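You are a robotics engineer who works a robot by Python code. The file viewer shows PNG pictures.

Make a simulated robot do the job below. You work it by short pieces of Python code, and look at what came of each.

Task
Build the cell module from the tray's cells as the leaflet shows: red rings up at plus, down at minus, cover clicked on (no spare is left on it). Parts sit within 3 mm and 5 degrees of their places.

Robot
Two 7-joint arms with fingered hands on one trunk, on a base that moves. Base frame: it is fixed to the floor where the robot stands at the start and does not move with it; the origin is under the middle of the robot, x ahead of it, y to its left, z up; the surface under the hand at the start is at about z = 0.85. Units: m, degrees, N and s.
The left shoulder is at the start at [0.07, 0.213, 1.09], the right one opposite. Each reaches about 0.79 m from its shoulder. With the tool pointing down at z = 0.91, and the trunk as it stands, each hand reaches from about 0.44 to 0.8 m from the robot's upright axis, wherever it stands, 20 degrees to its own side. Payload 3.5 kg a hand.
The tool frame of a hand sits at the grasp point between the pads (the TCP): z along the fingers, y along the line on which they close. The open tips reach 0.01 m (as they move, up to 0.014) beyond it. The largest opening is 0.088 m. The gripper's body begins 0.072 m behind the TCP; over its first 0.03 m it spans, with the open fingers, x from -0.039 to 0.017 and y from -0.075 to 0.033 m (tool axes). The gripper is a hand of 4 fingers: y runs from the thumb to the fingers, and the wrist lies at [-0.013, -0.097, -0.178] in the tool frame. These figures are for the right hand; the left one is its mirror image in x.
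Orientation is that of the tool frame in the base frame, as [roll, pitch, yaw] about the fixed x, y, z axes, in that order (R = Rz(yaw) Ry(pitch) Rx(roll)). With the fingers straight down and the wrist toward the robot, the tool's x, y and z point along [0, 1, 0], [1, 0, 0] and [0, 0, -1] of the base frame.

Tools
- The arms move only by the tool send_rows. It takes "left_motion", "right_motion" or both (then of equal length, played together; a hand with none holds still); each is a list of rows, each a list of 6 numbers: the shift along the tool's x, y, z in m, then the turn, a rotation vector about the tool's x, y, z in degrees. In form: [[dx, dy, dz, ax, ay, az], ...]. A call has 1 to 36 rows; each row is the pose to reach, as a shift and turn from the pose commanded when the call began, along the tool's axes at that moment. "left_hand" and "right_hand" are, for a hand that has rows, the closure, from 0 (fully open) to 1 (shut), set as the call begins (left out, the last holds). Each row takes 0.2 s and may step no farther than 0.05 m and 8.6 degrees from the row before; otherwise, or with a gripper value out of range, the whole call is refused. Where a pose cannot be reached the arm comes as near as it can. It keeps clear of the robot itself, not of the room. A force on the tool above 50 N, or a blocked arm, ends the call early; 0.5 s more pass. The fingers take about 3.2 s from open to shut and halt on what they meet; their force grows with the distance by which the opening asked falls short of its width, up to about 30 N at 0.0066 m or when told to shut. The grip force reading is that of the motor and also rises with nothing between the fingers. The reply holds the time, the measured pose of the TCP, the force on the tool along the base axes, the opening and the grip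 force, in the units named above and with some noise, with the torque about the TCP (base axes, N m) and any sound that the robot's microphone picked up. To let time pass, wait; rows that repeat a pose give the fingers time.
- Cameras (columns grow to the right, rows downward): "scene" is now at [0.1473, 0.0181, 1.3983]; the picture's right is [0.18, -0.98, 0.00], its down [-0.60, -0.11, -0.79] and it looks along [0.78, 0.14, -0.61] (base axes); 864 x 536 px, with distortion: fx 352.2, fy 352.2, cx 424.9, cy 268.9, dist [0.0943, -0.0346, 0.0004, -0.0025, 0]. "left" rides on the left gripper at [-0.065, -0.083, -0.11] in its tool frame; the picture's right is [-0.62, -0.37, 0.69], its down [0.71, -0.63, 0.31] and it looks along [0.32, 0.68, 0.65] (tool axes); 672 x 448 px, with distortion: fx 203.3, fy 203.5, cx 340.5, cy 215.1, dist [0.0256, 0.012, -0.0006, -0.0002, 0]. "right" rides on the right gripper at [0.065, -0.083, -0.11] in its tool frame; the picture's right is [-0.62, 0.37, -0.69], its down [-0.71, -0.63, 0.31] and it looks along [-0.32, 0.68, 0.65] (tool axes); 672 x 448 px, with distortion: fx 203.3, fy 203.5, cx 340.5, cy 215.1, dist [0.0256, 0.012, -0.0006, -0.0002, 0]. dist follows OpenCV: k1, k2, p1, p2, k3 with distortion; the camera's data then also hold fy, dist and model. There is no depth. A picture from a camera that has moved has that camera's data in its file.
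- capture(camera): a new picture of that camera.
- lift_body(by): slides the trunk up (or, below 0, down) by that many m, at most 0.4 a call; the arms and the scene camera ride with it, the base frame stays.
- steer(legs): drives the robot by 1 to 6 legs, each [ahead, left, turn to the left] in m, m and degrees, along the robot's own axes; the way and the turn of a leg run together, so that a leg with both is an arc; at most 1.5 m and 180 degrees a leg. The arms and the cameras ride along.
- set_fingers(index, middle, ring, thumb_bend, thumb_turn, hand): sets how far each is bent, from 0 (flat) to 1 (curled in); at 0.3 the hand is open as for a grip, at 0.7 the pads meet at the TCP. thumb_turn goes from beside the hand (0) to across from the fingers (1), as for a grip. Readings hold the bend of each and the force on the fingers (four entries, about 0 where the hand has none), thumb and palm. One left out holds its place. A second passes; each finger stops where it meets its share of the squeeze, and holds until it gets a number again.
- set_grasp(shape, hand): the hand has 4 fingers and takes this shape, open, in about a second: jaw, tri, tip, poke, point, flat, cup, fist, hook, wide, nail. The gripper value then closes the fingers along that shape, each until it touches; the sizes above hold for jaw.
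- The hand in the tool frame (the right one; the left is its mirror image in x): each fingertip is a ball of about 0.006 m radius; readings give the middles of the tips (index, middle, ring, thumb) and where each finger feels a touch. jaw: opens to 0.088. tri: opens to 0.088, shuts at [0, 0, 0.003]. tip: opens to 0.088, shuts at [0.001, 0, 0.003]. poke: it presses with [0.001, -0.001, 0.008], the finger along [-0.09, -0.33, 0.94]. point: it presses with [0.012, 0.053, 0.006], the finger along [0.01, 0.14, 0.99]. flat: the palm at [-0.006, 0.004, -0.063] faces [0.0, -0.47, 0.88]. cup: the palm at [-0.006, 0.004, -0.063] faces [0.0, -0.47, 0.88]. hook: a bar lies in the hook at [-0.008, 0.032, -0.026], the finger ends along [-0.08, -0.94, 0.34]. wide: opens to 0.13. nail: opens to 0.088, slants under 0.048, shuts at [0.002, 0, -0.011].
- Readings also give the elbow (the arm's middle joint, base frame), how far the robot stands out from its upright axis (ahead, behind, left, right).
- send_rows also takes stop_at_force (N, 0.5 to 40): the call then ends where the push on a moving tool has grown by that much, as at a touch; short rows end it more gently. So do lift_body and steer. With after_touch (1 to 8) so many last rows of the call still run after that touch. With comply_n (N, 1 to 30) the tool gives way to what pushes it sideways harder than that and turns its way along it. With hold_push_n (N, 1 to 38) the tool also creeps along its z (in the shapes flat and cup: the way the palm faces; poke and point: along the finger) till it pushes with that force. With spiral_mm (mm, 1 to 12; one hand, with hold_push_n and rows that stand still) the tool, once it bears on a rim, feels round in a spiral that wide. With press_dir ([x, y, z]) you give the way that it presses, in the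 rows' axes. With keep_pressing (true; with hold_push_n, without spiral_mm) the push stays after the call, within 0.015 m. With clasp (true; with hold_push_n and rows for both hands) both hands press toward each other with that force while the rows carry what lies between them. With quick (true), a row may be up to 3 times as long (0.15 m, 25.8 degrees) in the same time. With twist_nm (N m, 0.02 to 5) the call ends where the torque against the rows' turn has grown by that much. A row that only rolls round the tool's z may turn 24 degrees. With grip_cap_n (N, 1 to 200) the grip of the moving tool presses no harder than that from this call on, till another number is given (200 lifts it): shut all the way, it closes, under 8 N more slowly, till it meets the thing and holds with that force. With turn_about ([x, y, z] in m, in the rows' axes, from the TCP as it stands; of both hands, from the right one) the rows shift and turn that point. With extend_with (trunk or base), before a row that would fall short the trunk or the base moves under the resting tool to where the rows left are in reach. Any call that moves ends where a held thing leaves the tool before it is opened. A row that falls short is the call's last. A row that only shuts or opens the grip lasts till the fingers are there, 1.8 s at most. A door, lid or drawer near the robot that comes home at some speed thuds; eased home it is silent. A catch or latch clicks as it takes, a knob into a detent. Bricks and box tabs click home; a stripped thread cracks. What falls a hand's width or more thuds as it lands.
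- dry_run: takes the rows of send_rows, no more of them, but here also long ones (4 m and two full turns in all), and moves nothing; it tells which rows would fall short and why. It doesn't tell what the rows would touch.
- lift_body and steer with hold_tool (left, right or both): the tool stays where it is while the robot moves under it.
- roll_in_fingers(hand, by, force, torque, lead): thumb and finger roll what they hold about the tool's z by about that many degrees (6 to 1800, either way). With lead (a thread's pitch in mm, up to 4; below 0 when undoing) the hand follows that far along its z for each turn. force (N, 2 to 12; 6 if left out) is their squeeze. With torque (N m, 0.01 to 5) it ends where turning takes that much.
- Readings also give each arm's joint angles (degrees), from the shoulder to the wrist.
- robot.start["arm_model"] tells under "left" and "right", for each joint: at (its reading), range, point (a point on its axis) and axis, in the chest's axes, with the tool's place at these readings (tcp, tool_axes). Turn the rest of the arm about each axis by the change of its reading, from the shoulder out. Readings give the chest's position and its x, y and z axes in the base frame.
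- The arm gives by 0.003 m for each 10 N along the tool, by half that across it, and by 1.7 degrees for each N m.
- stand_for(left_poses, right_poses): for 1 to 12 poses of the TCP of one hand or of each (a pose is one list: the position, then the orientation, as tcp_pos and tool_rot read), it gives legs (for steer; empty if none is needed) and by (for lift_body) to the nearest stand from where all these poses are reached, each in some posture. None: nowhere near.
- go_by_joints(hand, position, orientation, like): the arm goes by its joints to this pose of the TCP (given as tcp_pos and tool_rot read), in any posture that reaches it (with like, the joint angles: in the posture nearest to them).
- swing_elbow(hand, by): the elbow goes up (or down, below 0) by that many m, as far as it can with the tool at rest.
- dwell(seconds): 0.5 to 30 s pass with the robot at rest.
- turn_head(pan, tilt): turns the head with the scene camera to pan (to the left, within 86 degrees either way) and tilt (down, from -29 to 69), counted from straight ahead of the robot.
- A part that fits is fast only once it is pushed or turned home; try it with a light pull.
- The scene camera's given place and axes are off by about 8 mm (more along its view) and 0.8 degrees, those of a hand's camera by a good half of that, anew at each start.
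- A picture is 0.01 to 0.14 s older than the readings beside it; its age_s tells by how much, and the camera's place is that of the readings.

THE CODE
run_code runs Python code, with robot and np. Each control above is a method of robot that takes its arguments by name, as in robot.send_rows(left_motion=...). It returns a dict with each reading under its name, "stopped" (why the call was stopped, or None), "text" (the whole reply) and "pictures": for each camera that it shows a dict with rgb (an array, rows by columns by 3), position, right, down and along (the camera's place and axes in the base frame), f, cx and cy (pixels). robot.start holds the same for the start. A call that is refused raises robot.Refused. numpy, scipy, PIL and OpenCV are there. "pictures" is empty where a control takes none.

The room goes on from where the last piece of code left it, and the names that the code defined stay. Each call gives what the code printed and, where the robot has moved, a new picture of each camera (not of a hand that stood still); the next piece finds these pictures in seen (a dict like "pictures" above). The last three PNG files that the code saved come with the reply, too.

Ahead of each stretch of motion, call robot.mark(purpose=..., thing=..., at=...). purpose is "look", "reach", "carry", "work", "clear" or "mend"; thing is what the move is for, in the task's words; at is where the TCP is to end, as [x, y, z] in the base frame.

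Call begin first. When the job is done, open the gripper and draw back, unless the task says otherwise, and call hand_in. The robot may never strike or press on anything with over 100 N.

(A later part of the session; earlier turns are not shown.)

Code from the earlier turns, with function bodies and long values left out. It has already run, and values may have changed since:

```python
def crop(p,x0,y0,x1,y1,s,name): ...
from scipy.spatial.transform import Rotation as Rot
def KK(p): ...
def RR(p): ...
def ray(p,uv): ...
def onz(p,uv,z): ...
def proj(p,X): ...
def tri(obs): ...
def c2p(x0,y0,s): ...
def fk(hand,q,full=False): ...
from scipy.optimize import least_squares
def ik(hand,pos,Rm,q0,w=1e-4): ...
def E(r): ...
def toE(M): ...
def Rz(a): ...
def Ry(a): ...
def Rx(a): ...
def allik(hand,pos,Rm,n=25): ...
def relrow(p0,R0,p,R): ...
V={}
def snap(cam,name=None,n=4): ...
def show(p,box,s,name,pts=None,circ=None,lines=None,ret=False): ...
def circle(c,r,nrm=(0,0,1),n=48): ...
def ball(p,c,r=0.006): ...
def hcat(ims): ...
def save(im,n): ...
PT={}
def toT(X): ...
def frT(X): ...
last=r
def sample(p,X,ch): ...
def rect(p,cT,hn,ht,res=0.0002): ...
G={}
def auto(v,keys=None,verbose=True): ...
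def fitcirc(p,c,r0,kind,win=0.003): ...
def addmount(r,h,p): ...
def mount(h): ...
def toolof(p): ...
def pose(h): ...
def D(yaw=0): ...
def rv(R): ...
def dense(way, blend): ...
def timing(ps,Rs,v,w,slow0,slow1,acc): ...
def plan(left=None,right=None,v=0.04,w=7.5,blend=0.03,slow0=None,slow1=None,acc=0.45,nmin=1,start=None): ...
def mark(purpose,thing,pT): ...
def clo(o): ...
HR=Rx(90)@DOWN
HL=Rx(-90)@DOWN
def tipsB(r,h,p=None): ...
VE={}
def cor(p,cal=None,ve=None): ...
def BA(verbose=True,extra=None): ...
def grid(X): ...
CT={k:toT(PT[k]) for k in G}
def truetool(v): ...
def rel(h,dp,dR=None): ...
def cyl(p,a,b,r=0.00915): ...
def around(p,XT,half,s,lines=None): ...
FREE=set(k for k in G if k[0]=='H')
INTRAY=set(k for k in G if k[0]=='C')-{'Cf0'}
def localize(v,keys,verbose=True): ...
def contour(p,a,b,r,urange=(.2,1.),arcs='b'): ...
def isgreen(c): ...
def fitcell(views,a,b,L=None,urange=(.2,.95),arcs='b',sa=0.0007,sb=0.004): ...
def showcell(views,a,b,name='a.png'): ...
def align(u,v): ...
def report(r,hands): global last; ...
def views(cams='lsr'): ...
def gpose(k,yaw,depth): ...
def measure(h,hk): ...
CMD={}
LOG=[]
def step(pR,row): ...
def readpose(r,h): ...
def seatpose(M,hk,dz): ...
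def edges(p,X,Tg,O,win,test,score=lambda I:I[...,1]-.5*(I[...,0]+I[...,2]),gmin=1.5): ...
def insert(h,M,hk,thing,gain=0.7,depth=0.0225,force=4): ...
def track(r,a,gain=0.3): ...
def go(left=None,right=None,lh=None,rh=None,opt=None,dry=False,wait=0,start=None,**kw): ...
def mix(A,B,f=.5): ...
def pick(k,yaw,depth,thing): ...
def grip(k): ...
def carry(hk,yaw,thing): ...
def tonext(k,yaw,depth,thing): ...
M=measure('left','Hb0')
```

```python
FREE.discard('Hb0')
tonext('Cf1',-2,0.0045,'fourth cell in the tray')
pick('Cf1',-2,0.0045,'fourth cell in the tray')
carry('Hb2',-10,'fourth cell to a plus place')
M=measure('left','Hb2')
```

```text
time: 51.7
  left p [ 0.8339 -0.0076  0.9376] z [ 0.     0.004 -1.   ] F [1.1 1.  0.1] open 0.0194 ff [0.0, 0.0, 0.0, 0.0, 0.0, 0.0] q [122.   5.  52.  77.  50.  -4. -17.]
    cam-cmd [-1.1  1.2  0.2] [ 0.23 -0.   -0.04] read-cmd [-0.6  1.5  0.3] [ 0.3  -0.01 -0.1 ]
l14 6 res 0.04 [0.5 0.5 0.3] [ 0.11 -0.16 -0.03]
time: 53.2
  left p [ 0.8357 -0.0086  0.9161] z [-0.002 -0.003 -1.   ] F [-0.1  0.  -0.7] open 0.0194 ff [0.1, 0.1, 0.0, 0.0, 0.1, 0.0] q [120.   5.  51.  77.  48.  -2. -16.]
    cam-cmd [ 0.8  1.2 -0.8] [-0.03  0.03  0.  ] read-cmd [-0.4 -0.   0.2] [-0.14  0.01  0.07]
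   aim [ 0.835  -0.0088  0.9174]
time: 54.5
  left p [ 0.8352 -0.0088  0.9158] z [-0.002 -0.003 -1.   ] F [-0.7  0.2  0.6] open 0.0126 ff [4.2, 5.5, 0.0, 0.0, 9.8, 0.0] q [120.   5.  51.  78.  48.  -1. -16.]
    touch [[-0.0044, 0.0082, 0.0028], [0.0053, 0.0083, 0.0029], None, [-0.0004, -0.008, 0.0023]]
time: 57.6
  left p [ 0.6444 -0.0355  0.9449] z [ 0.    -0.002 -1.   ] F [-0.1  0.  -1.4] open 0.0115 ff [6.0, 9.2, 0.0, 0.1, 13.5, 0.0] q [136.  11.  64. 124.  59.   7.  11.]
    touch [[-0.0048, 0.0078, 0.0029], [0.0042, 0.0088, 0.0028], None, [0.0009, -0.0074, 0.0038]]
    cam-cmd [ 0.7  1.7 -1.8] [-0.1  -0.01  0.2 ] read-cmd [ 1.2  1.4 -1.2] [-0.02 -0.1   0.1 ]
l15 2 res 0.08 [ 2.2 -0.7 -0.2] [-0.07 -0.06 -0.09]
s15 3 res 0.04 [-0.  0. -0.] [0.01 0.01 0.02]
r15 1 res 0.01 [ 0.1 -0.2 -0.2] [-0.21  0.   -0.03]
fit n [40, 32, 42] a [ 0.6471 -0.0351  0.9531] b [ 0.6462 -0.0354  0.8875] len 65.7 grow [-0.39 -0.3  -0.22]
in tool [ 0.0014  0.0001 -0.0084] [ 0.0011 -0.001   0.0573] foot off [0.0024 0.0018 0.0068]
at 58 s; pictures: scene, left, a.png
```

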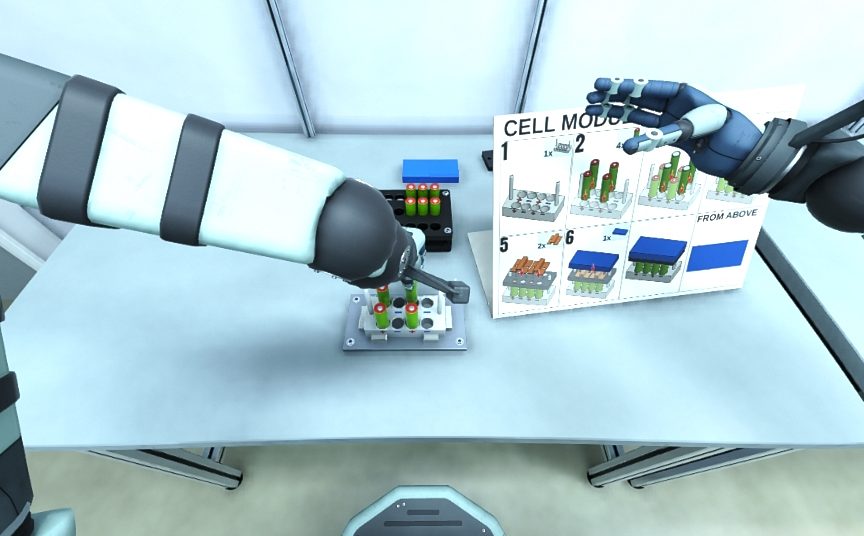

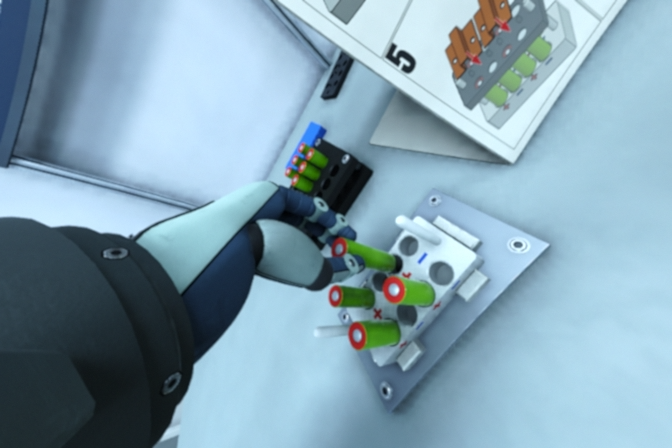

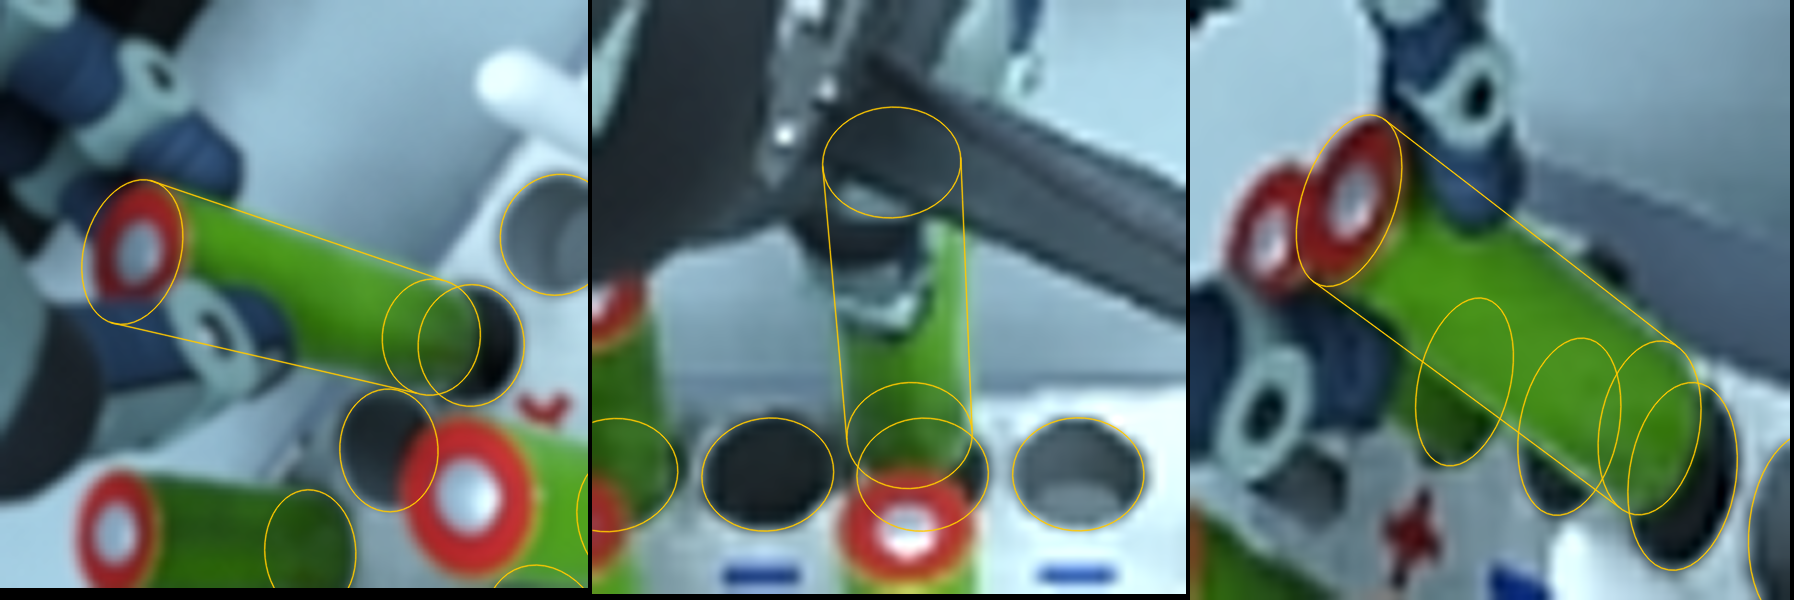

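```python
d=insert('left',M,'Hb2','fourth cell to a plus place',gain=0.8)
```

```text
time: 60.2 | stopped in row 10 (left hand): the force on the tool changed by as much as was asked; the commanded pose now lies on the row's line, as far along as the tool got
  left p [ 0.6409 -0.0388  0.9193] z [ 0.014  0.006 -1.   ] F [ 0.3 -0.2  1. ] open 0.0114 ff [6.3, 9.5, 0.1, 0.0, 13.7, 0.1] q [133.   9.  63. 126.  60.  13.  14.]
    touch [[-0.0048, 0.0084, 0.003], [0.0056, 0.009, 0.0032], None, [0.001, -0.0081, 0.0019]]
    cam-cmd [-0.3 -0.4 -0. ] [0.03 0.04 0.11] read-cmd [-0.3 -0.9  0. ] [-0.04  0.    0.05]
depth 18.7 mm
at 60 s; pictures: scene, left
```

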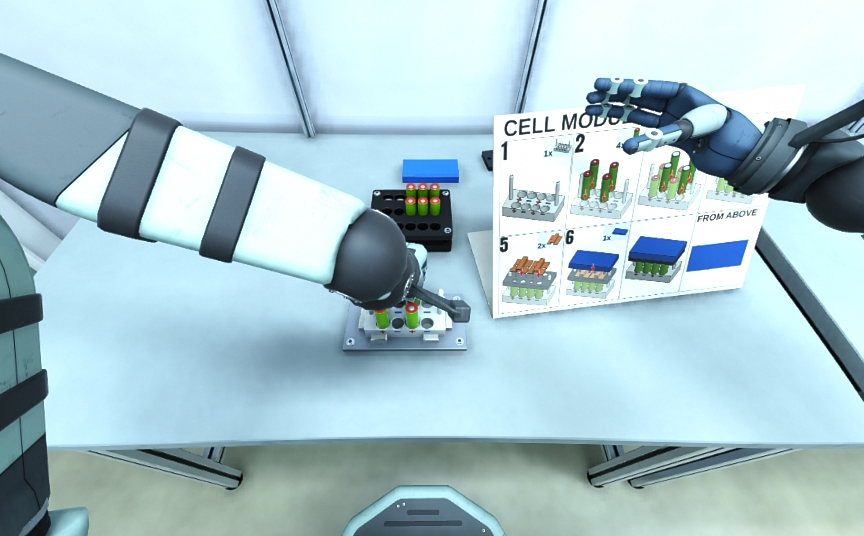

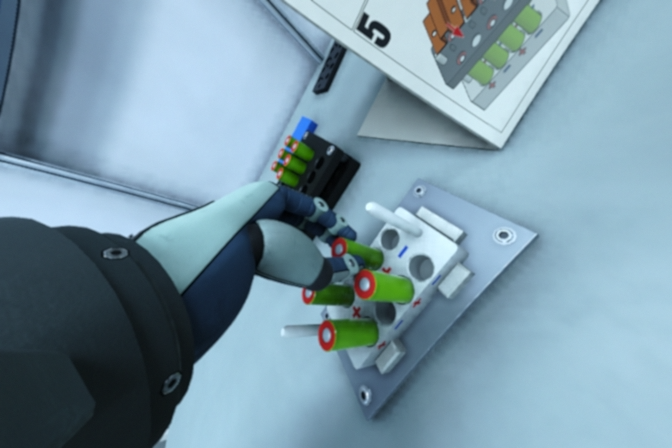

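```python
FREE.discard('Hb2')
tonext('Cb2',-12,0.0045,'fifth cell in the tray')
pick('Cb2',-12,0.0045,'fifth cell in the tray')
p0,R0=CMD['left']
for HC in ([0.665,-0.05,1.11],[0.69,-0.05,1.14]):
    HC=np.array(HC)
    go(left=[(p0+[0,0,0.10],R0),(HC+[0,0.0275,0],HL)],right=[(HC+[0,-0.0275,0],HR)],dry=True,blend=0.025,slow0=(0.045,0.016))
    for h,Rm,s in (('left',HL,1),('right',HR,-1)):
        o=allik(h,HC+[0,s*0.0275,0]-[0.2147,-0.05,1.089],Rm,8); print(h,[np.round(x[1]) for x in o[:2]])
```

```text
time: 64.0
  left p [ 0.8711 -0.0305  0.9372] z [ 0.005  0.004 -1.   ] F [-0.8 -0.2  0.1] open 0.0198 ff [0.0, 0.1, 0.0, 0.0, 0.0, 0.0] q [118.   0.  48.  62.  42. -12. -29.]
    cam-cmd [-1.8  0.8 -0.2] [ 0.24 -0.3  -0.21] read-cmd [-0.5  0.5 -0.7] [ 0.23 -0.36 -0.2 ]
l16 5 res 0.06 [ 1.1 -0.9 -0.3] [-0.06 -0.06  0.01]
time: 65.5
  left p [ 0.8739 -0.0325  0.9167] z [-0.004 -0.004 -1.   ] F [0.9 0.5 0.1] open 0.0198 ff [0.0, 0.1, 0.0, 0.0, 0.1, 0.0] q [115.   1.  50.  61.  42. -10. -31.]
    cam-cmd [ 0.8 -1.4 -0.9] [-0.16  0.05 -0.27] read-cmd [-0.6 -1.1 -0.5] [-0.18  0.1  -0.18]
   aim [ 0.8729 -0.0313  0.9174]
time: 66.8
  left p [ 0.8738 -0.0322  0.9167] z [-0.004 -0.004 -1.   ] F [-0.4 -0.4  0.6] open 0.0114 ff [5.7, 8.0, 0.0, 0.0, 12.4, 0.0] q [115.   1.  50.  61.  42. -10. -31.]
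    touch [[-0.0041, 0.0079, 0.0026], [0.0054, 0.0076, 0.0038], None, [-0.0003, -0.0079, 0.002]]
18 rows: every row is in reach
left fingertips at the last pose, as now bent (base frame): [[0.664, 0.131, 1.118], [0.664, 0.131, 1.104], [0.635, 0.178, 1.09], [0.641, 0.126, 1.112]]
right fingertips at the last pose, as now bent (base frame): [[0.713, 0.09, 1.113], [0.713, 0.091, 1.099], [0.714, 0.088, 1.085], [0.617, 0.066, 1.108]]
left [array([139.,  48.,  26., 133., -35.,  17.,   8.]), array([ 81.,  65., 104., 133.,   7.,  15.,   1.])]
right [array([132.,  55.,  38., 133., -25.,  16.,   7.]), array([ 58.,  58., 133., 133.,  21.,  16.,  -2.])]
18 rows: every row is in reach
left fingertips at the last pose, as now bent (base frame): [[0.688, 0.137, 1.148], [0.688, 0.137, 1.134], [0.659, 0.184, 1.12], [0.666, 0.132, 1.142]]
right fingertips at the last pose, as now bent (base frame): [[0.737, 0.096, 1.143], [0.738, 0.097, 1.129], [0.738, 0.094, 1.115], [0.641, 0.072, 1.138]]
left [array([149.,  32.,  12., 126., -48.,  16.,  21.]), array([ 81.,  61., 112., 127.,  15.,  12.,   5.])]
right [array([151.,  17.,  -1., 125., -66.,  20.,  25.]), array([ 69.,  57., 128., 127.,  24.,  13.,   3.])]
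at 67 s; pictures: scene, left
```

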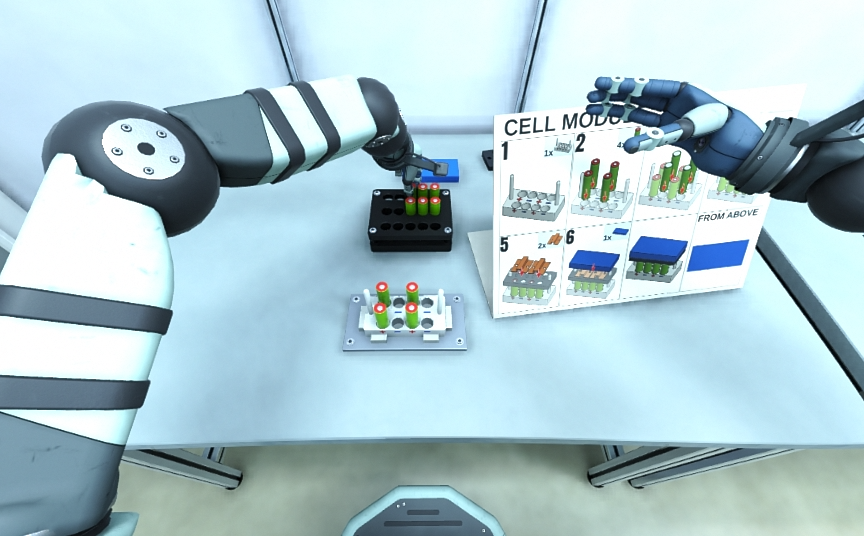

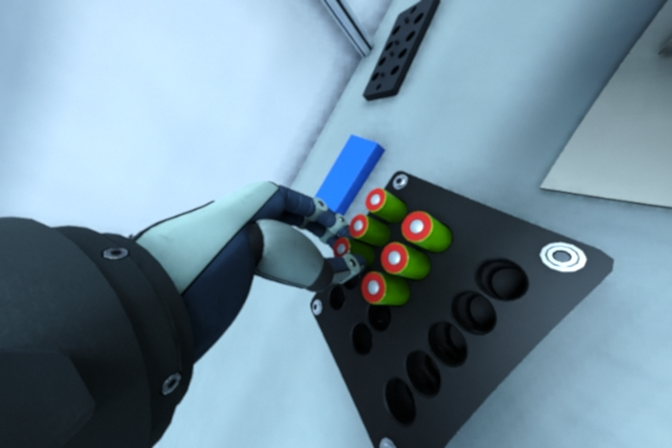

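```python
HC=np.array([0.675,-0.05,1.12])
def present(thing):
    p0,R0=CMD['left']; mark('carry',thing,HC+[0,0.0275,0])
    r=go(left=[(p0+[0,0,0.095],R0),(HC+[0,0.0275,0],HL)],right=[(HC+[0,-0.0275-0.03,0],HR)],rh=clo(0.028),blend=0.025,slow0={'left':(0.045,0.016)})
    assert not r['stopped']
def measure_h():
    vs=views('lsr'); pp,R=truetool(vs[0])
    a,b=fitcell(vs,pp+R@[0,0.0003,-0.0065],pp+R@[0,0,0.0592],L=0.0657,arcs='b',sa=0.001)
    print('in tool',R.T@(a-pp),R.T@(b-pp)); showcell(vs,a,b); return vs,a,b
mark('reach','fifth cell, by its free end',HC+[0,-0.0575,0])
r=robot.set_grasp(shape='tri',hand='right')
present('fifth cell to the other hand, to turn its red ring down')
vs,a,b=measure_h()
```

```text
time: 72.4
  left p [ 0.6756 -0.023   1.1215] z [-0.001 -1.    -0.002] F [ 0.2  0.8 -0.3] open 0.0096 ff [5.1, 7.7, 0.0, 0.0, 13.6, 0.0] q [105.  64.  77. 131.  -3.  14.   5.]
    touch [[-0.0046, 0.0081, 0.0027], [0.0055, 0.0088, 0.0035], None, [0.0012, -0.0076, 0.0031]]
  right p [ 0.6757 -0.1089  1.1203] z [0.006 1.    0.001] F [-0.4  0.6  0.2] open 0.0262 ff [0.1, 0.0, 0.0, 0.0, 0.0, 0.0] q [117.  68.  62. 131.  -8.   9.   6.]
    cam-cmd [ 0.5 -0.5  1.4] [ 0.13 -0.14 -0.06] read-cmd [0.8 0.1 0.3] [ 0.08 -0.18 -0.2 ]
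    cam-cmd [ 0.7 -1.4  0.3] [ 0.06  0.26 -0.32] read-cmd [-0.3 -1.7 -1.7] [ 0.03  0.2  -0.3 ]
fit n [30, 40, 5] a [ 0.6758 -0.0153  1.1206] b [ 0.6745 -0.0809  1.1171] len 65.7 grow [ 0.02 -0.45  0.24]
in tool [ 0.0008  0.0003 -0.0077] [ 0.0042 -0.001   0.0579]
at 72 s; pictures: scene, right, left, a.png
```

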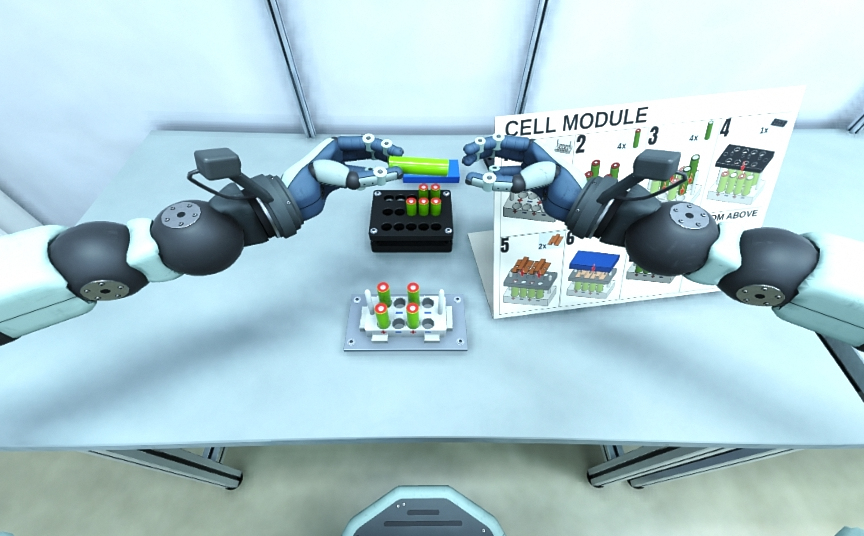

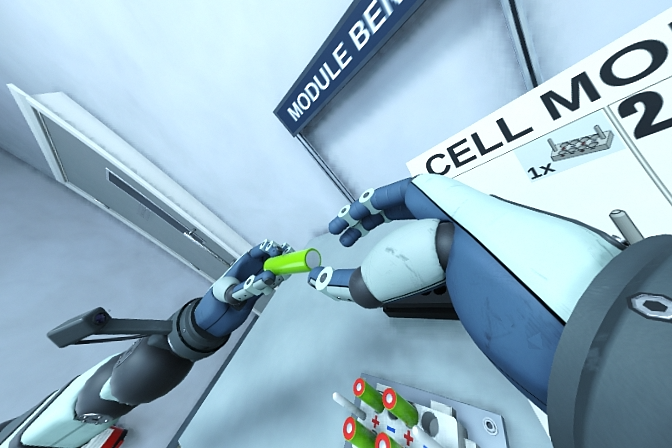

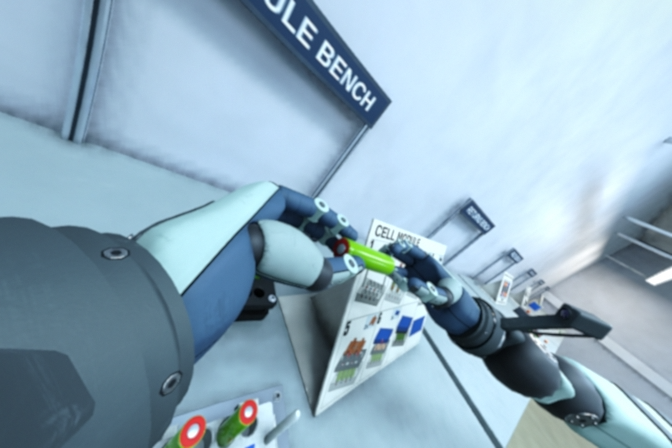

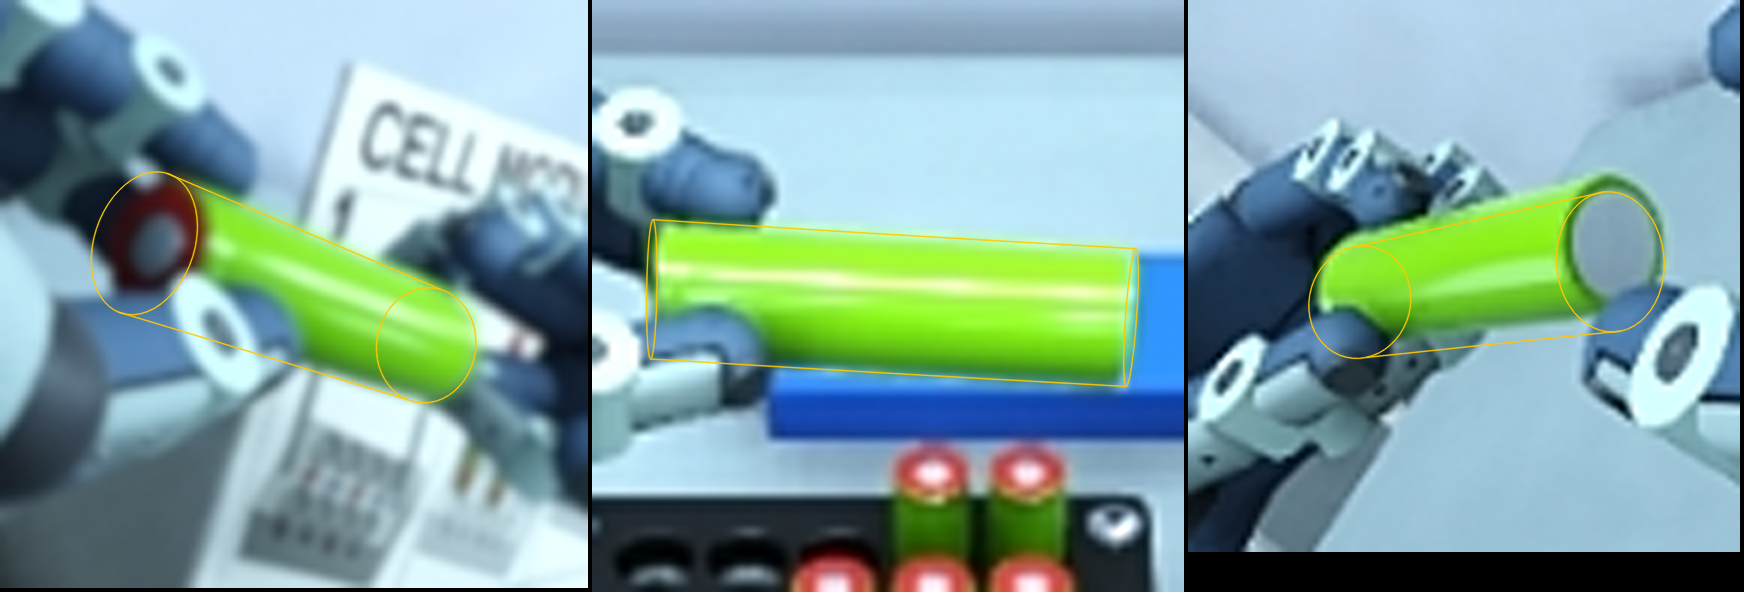

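```python
rH=last
BA(False,grid)
for k in ['Cf3','Cb3','Hf0','Hb3']: print(k,toT(PT[k]),CT[k])
tL=tipsB(rH,'left',V[vs[0]]); tR=tipsB(rH,'right',V[vs[2]]); print(vs,rH['right_fingertips'])
p=cor(vs[2]); show(p,(295,190,385,305),9,'a.png',lines=[ball(p,t) for t in tR])
p=cor(vs[1]); show(p,(350,125,510,200),9,'b.png',lines=[ball(p,t) for t in np.r_[tR,tL]])
```

```text
scene [ 2.5  4.  12.9] [-1.21  0.26  0.15] sd [1.  0.9 0.8] [0.1  0.1  0.09]
left [ 2.5  2.3 -6.6] [ 0.36 -0.41  0.44] sd [0.5 0.5 0.7] [0.14 0.15 0.12]
right [-2.3  0.5  6.4] [-0.68  0.34 -0.14] sd [0.7 0.6 0.8] [0.09 0.13 0.1 ]
l0 22 med 0.20 [-0.4  0.1  0. ] [ 0.08 -0.01  0.07] []
l0T 3 med 0.82 []
l10 3 med 0.08 [0.  0.3 0.3] [ 0.06 -0.04  0.  ] []
l11 3 med 0.26 [ 0.2 -0.3  0.6] [-0.03 -0.12  0.01] []
l12 7 med 0.05 [ 0.1  0.1 -0.3] [0.01 0.03 0.03] []
l13 5 med 0.10 [ 0.4 -0.4 -0.3] [-0.07 -0.01 -0.06] []
l14 6 med 0.09 [0.1 0.6 0.3] [ 0.1  -0.07  0.02] []
l15 2 med 0.08 [ 0.9 -0.4  0.1] [-0.07 -0.13 -0.1 ] []
l16 5 med 0.10 [ 0.3 -0.7 -0.1] [-0.09 -0.03 -0.03] []
l3 9 med 0.05 [-0.5 -0.1 -0.2] [-0.03  0.06 -0.01] []
l3T 2 med 0.23 []
l4 6 med 0.10 [-0.   0.1  0.2] [ 0.03  0.01 -0.04] []
l5 9 med 0.04 [-0.9  0.2  0.3] [0.07 0.05 0.02] []
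l6 6 med 0.08 [-0.1 -0.  -0.4] [-0.01  0.1  -0.02] []
l9 8 med 0.04 [0.4 0.2 0.2] [ 0.03 -0.07  0.03] []
r0 23 med 0.12 [0.1 0.  0.2] [ 0.06  0.01 -0.01] []
r0T 3 med 0.63 []
r10 4 med 0.07 [ 0.  -0.1 -0.1] [-0.06 -0.01 -0.02] []
r11 4 med 0.07 [-0.  -0.1 -0.1] [-0.07  0.01 -0.05] []
r13 3 med 0.03 [ 0.  -0.1 -0.1] [-0.05 -0.01 -0.02] []
r15 1 med 0.01 [ 0.  -0.1 -0.1] [-0.04 -0.01 -0.01] []
r2 15 med 0.08 [ 0.   0.1 -0.1] [ 0.09  0.08 -0.04] []
r3 6 med 0.07 [-0.1  0.2 -0.1] [-0.02  0.05  0.02] []
r6 5 med 0.05 [ 0.  -0.  -0.1] [-0.06  0.02 -0.04] []
s0 29 med 0.15 [ 0.1 -0.   0. ] [-0.01  0.01 -0.  ] []
s1 8 med 0.08 [ 0.  -0.1  0. ] [-0.02 -0.03 -0.03] []
s10 1 med 0.02 [0. 0. 0.] [ 0.01 -0.01  0.01] []
s11 2 med 0.17 [-0.  0. -0.] [0.01 0.01 0.01] []
s13 3 med 0.04 [-0. -0. -0.] [-0.    0.01  0.  ] []
s15 3 med 0.06 [-0.  0. -0.] [0.01 0.01 0.01] []
s2 17 med 0.08 [-0.  0.  0.] [-0.01  0.   -0.01] []
s3 10 med 0.04 [-0.  0. -0.] [0.   0.01 0.  ] []
s6 3 med 0.06 [-0.  0. -0.] [-0.    0.01  0.01] []
Cf3 [ 0.8345 -0.0535  0.9219] [ 0.8352 -0.0536  0.9219]
Cb3 [ 0.8726 -0.0535  0.9219] [ 0.8734 -0.0535  0.9219]
Hf0 [0.6071 0.008  0.8812] [0.608  0.0078 0.8807]
Hb3 [ 0.6428 -0.0594  0.8812] [ 0.6437 -0.0597  0.8807]
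['l17', 's17', 'r17'] [[0.0076, 0.0193, 0.0023], [-0.0068, 0.0205, 0.0032], [-0.0215, -0.0055, -0.0462], [0.0002, -0.02, 0.0037]]
at 72 s; pictures: a.png, b.png
```

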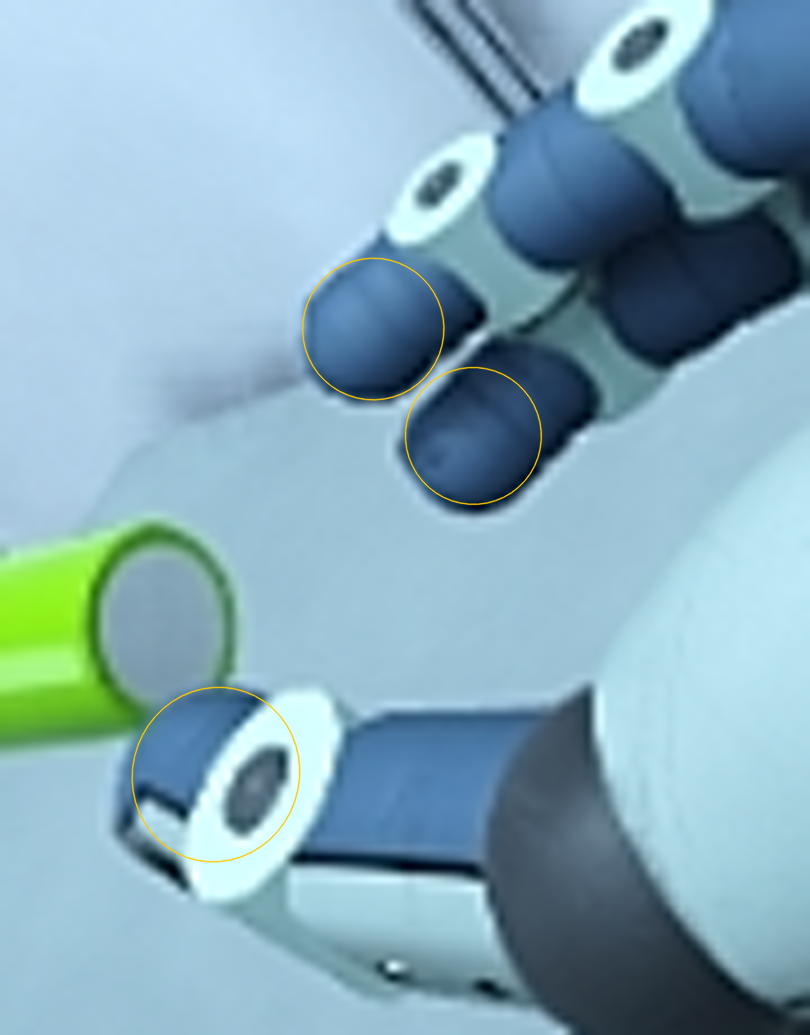

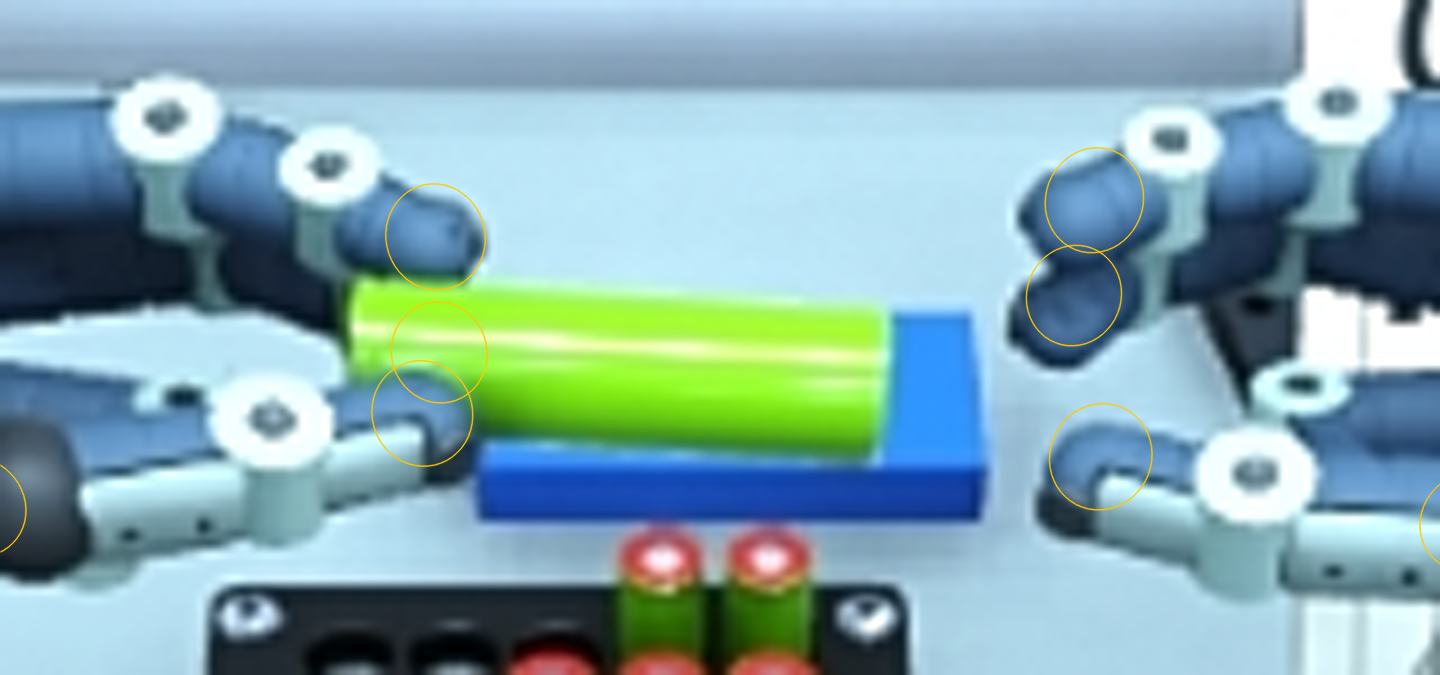

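```python
CT={k:toT(PT[k]) for k in G}
def fitcell(views,a,b,L=None,urange=(.2,.95),arcs='b',sa=0.0007,sb=0.004,sv=None):
    a0=np.array(a);b0=np.array(b);ps0=[cor(v) for v in views]; nv=len(views); x=np.r_[a0,b0,[-.0003]*nv,[0.]*(3*nv)]
    sv=np.repeat([0.00015 if v in VE else (0.0003 if v[0]=='s' else 0.001) for v in views],3)
    def cams(x): return [dict(p,position=p['position']+d) for p,d in zip(ps0,x[6+nv:].reshape(-1,3))]
    for win in (5,4,3,1.5):
        Ed=[edges(p,*contour(p,x[:3],x[3:6],.009,urange,arcs),win,lambda i,o:isgreen(i)&~isgreen(o)) for p in cams(x)]; k=win/1.5
        def fun(x):
            r=[(((proj(p,contour(p,x[:3],x[3:6],.009,urange,arcs)[0])-e)*n).sum(1)[ok]+x[6+i]*1e3)/.3/k for i,(p,(e,n,ok)) in enumerate(zip(cams(x),Ed))]
            r=np.concatenate(r); r=np.sign(r)*np.sqrt(np.log1p(r*r))
            return np.r_[r,(x[:3]-a0-toT(x[6+nv:9+nv]))/sa,(x[3:6]-b0)/sb,(x[6:6+nv]*1e3+.35)/.2,x[6+nv:]/sv,[(np.linalg.norm(x[:3]-x[3:6])-L)/1e-4] if L else []]
        x=least_squares(fun,x,x_scale=1e-3).x
    for v,d in zip(views,x[6+nv:].reshape(-1,3)): VE[v]=VE.get(v,np.zeros(6))+np.r_[d,0,0,0]
    print('fit n',[int(e[2].sum()) for e in Ed],'a',x[:3],'b',x[3:6],'len %.1f'%(1e3*np.linalg.norm(x[:3]-x[3:6])),'views',np.round(toT(x[6+nv:].reshape(-1,3))*1e3,1).tolist())
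    return x[:3],x[3:6]
def take(vs,a,b,thing):
    pr_,Rr_=truetool(vs[2]); print('in right tool',Rr_.T@(b-pr_),Rr_.T@(a-pr_))
    Rg=align(HR[:,2],a-b)@HR; g=b-Rg@[-0.0003,0.0003,-0.006]
    mark('reach',thing,g)
    r=go(right=[(g-Rg[:,2]*0.014,Rg),(g,Rg)],start={'right':mix(CMD['right'],(pr_,Rr_),.7)},rh=clo(0.023),v=0.01,w=2,blend=0.006,acc=0.6)
    print('  aim',g); assert max(r['right_finger forces'])<1.5
pp,R=truetool(vs[0])
a,b=fitcell(vs,pp+R@[0,0.0003,-0.0065],pp+R@[0.003,0,0.0592],L=0.0657,arcs='b',sa=0.001); showcell(vs,a,b)
take(vs,a,b,'fifth cell, by its free end')
```

```text
fit n [35, 41, 38] a [ 0.6773 -0.0153  1.1195] b [ 0.6753 -0.0809  1.1163] len 65.7 views [[0.6, 1.2, -1.5], [0.1, -0.2, 0.2], [-2.2, 0.7, -0.6]]
in right tool [-0.0033  0.0015  0.0274] [-0.0003  0.0033  0.093 ]
time: 73.8
  right p [ 0.676  -0.0748  1.1166] z [0.027 0.999 0.045] F [ 0.6  0.6 -0.9] open 0.0222 ff [0.0, 0.0, 0.0, 0.0, 0.0, 0.1] q [113.  61.  63. 132. -14.  18.   4.]
    cam-cmd [-0.1 -0.1 -0.4] [-0.1   0.04  0.11] read-cmd [ 0.5 -0.4 -1.1] [-0.1   0.11  0.17]
  aim [ 0.6751 -0.0749  1.1169]
at 74 s; pictures: scene, right, a.png
```

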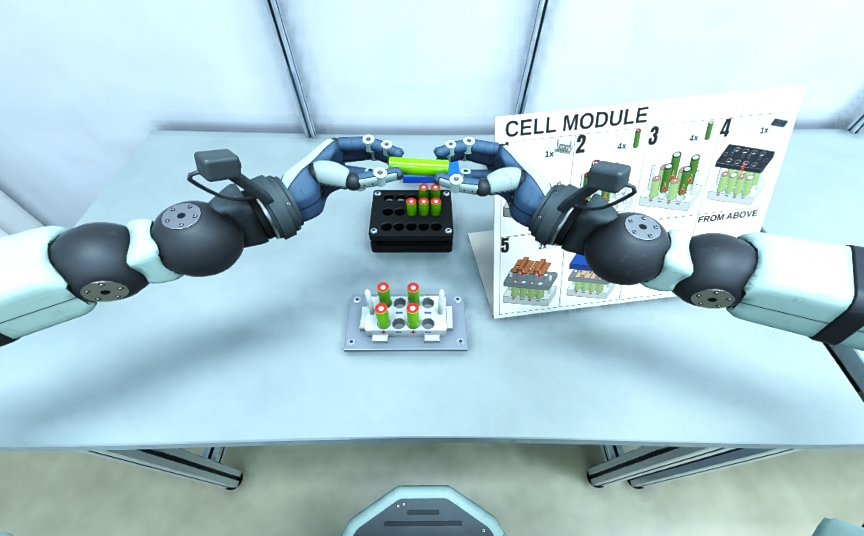

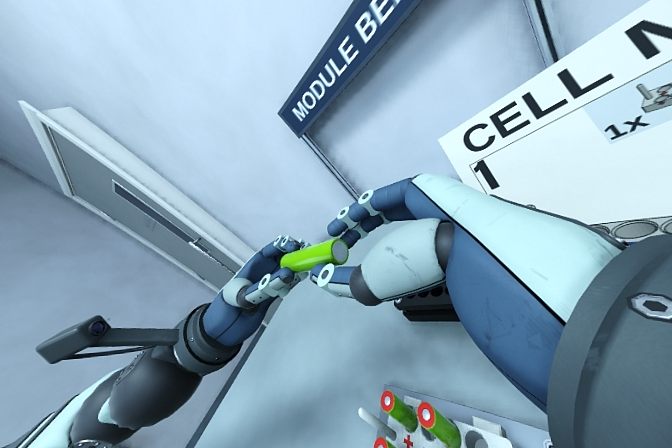

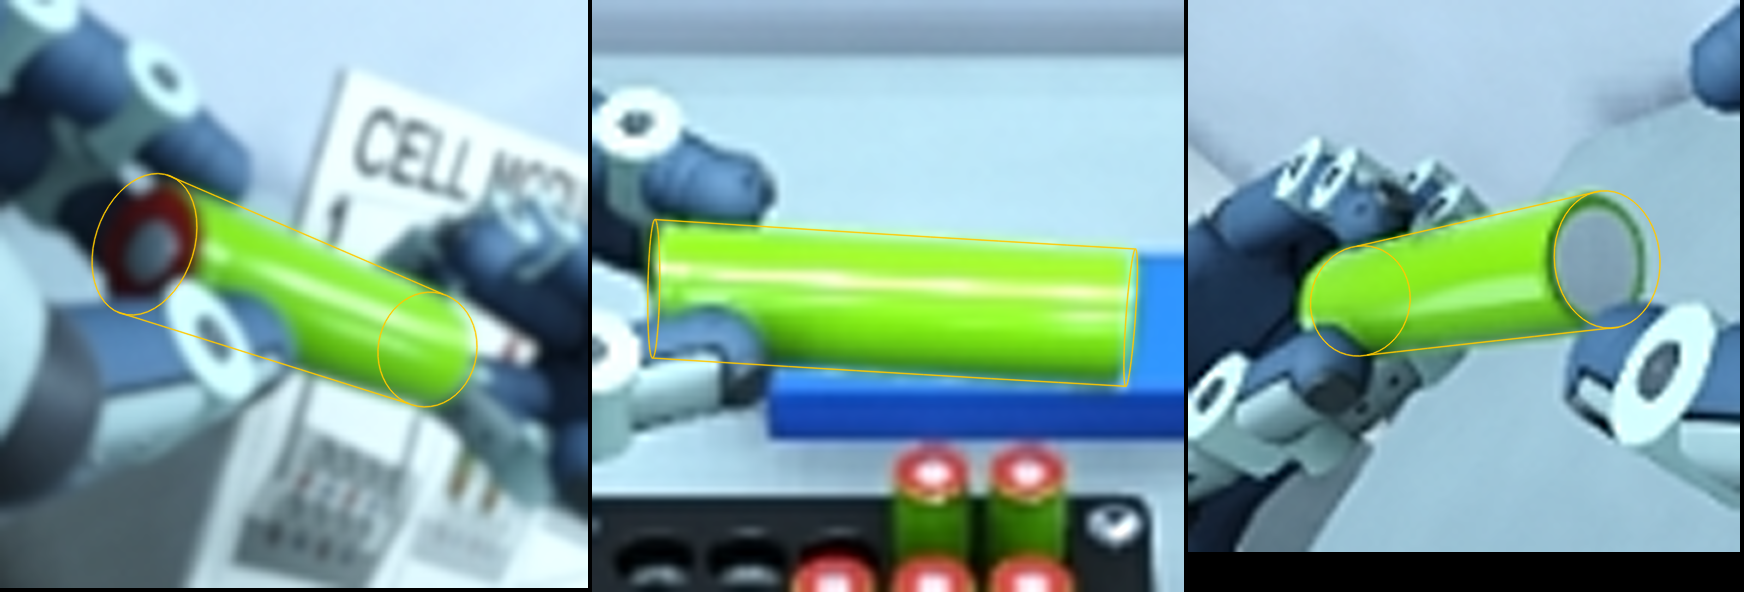

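```python
vs=views('lsr'); pr_,Rr_=truetool(vs[2]); e0=pr_+Rr_@[-0.0003,0.0003,-0.006]; e1=pr_+Rr_@[-0.0003,0.0003,0.0597]
showcell(vs,e0,e1)
def rgrip():
    r=robot.send_rows(right_motion=[[0]*6],right_hand=1,grip_cap_n=15); report(r,['left','right'])
    ff=r['right_finger forces']; assert min(ff[0],ff[1])>2 and ff[4]>6 and r['right_opening']>0.008
rgrip()
```

```text
time: 75.3
  left p [ 0.6747 -0.0219  1.1211] z [-0.003 -1.    -0.002] F [ 0.1  0.1 -0.4] open 0.0123 ff [5.5, 7.0, 0.0, 0.0, 9.8, 0.0] q [105.  64.  77. 131.  -3.  14.   5.]
    touch [[-0.0038, 0.0076, 0.002], [0.0062, 0.0088, 0.0031], None, [0.0007, -0.009, 0.0022]]
  right p [ 0.6761 -0.075   1.1164] z [0.028 0.999 0.045] F [ 0.1  0.7 -0.4] open 0.0088 ff [5.9, 5.4, 0.0, 0.0, 9.9, 0.0] q [113.  61.  63. 132. -14.  18.   4.]
    touch [[0.0059, 0.0072, 0.0037], [-0.0043, 0.0061, 0.005], None, [0.0001, -0.0101, 0.0024]]
at 75 s; pictures: scene, right, a.png
```

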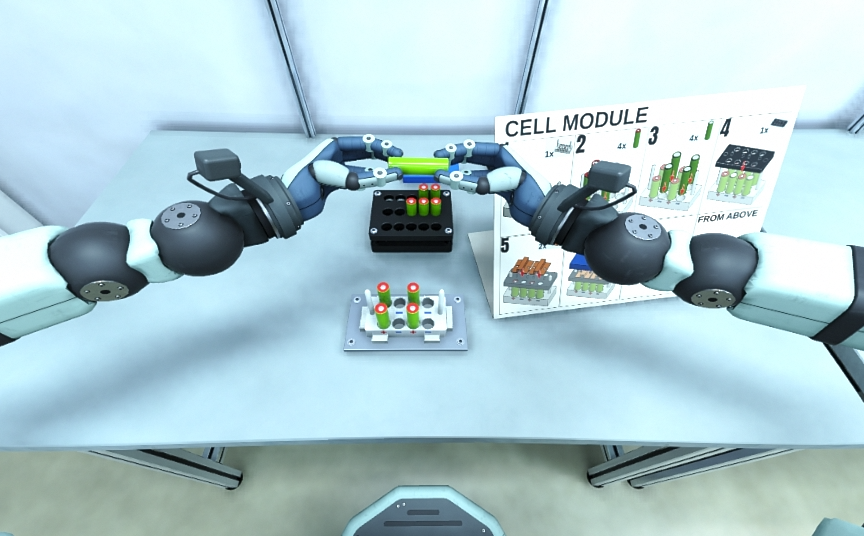

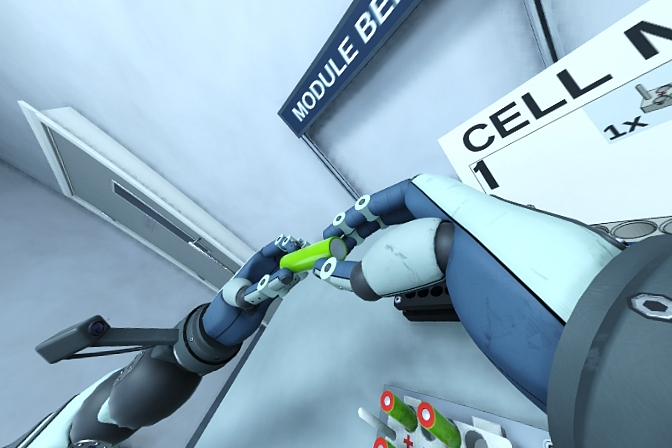

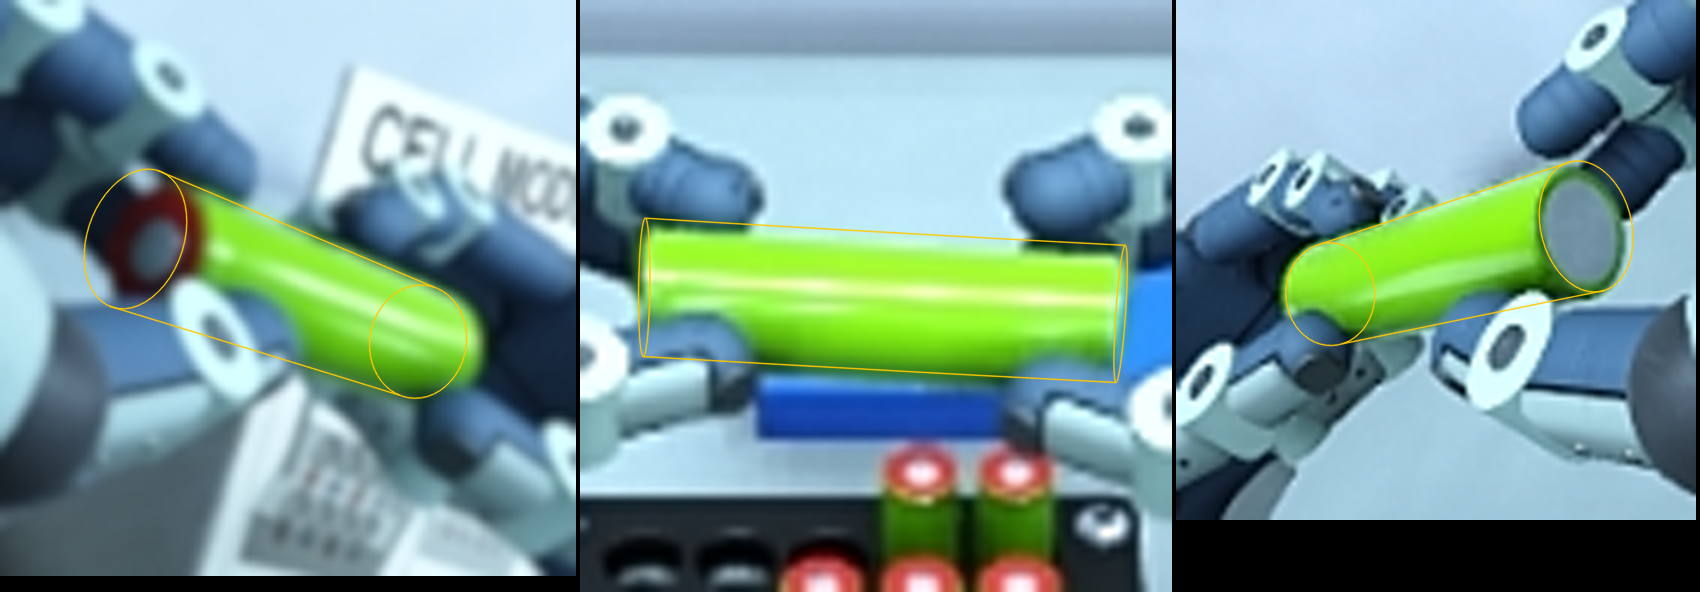

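```python
LPARK=np.array([0.675,0.13,1.10])
def swing(hk,yaw,thing):
    pl_,Rl_=CMD['left']; pr_,Rr_=CMD['right']; a=CT[hk]+[0,0,0.060+0.062]
    mark('clear',thing,pl_-Rl_[:,2]*0.02)
    r=robot.send_rows(left_motion=[[0]*6],left_hand=clo(0.021)); report(r,['left']); assert max(r['left_finger forces'])<1
    mark('carry',thing,a)
    r=go(left=[(pl_-Rl_[:,2]*0.05,Rl_),(LPARK,HL)],right=[(pr_-Rr_[:,2]*0.012,Rr_),(a,D(yaw))],blend={'left':0.02,'right':0.006},slow0={'right':(0.01,0.008)})
    assert not r['stopped']
def measure(h,hk,a0=(0,0.0003,-0.006),b0=(0,0,0.0597),sb=0.004):
    vs=views('lsr' if h=='left' else 'rsl')
    for v in vs: localize(v,sorted(FREE-{hk})+EXTRA)
    pp,R=truetool(vs[0]); a,b=fitcell(vs,pp+R@a0,pp+R@b0,L=0.0657,arcs='b',sa=0.001,sb=sb); pp,R=truetool(vs[0])
    print('in tool',R.T@(a-pp),R.T@(b-pp),'foot off',b-CT[hk]); showcell(vs,a,b); return pp,R,a,b
EXTRA=[]
swing('Hf1',0,'fifth cell to a minus place')
M=measure('right','Hf1')
```

```text
time: 76.8
  left p [ 0.6747 -0.0218  1.1212] z [-0.003 -1.    -0.002] F [-0.1 -0.7 -0.6] open 0.0214 ff [0.1, 0.0, 0.0, 0.1, 0.0, 0.0] q [105.  64.  77. 131.  -3.  14.   5.]
time: 81.3
  left p [0.6739 0.1303 1.0998] z [-0.001 -1.     0.   ] F [-0.6  0.1 -0.2] open 0.0214 ff [0.1, 0.0, 0.1, 0.0, 0.0, 0.1] q [107.  88.  73. 124.  -1. -17.   0.]
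  right p [ 0.6065 -0.0153  1.0023] z [ 0.003  0.003 -1.   ] F [ 0.   1.  -0.2] open 0.0088 ff [11.5, 5.6, 0.0, 0.1, 14.5, 0.1] q [152.  -2.  68. 120.  59. -11.  30.]
    touch [[0.006, 0.0077, 0.0035], [-0.0047, 0.0052, 0.0045], None, [0.0003, -0.01, 0.0034]]
    cam-cmd [-1.1  0.3 -0.2] [-0.01  0.12 -0.05] read-cmd [-0.5 -0.4  0.5] [-0.1  -0.01  0.  ]
    cam-cmd [-0.5 -0.9 -0.8] [ 0.2  -0.15 -0.18] read-cmd [-0.2 -1.3 -2. ] [ 0.3 -0.2 -0.1]
r19 1 res 0.01 [-0.2  0.3 -0.2] [0.09 0.07 0.  ]
s19 no features
l19 no features
fit n [29, 0, 30] a [ 0.6059 -0.0137  1.0077] b [ 0.6044 -0.0156  0.9421] len 65.7 views [[-0.0, -0.0, 0.0], [-0.0, 0.0, -0.0], [1.3, 0.7, -0.2]]
in tool [ 0.0012 -0.0002 -0.0058] [-0.001  -0.0018  0.0599] foot off [-0.0026 -0.0011  0.0609]
at 81 s; pictures: scene, right, left, a.png
```

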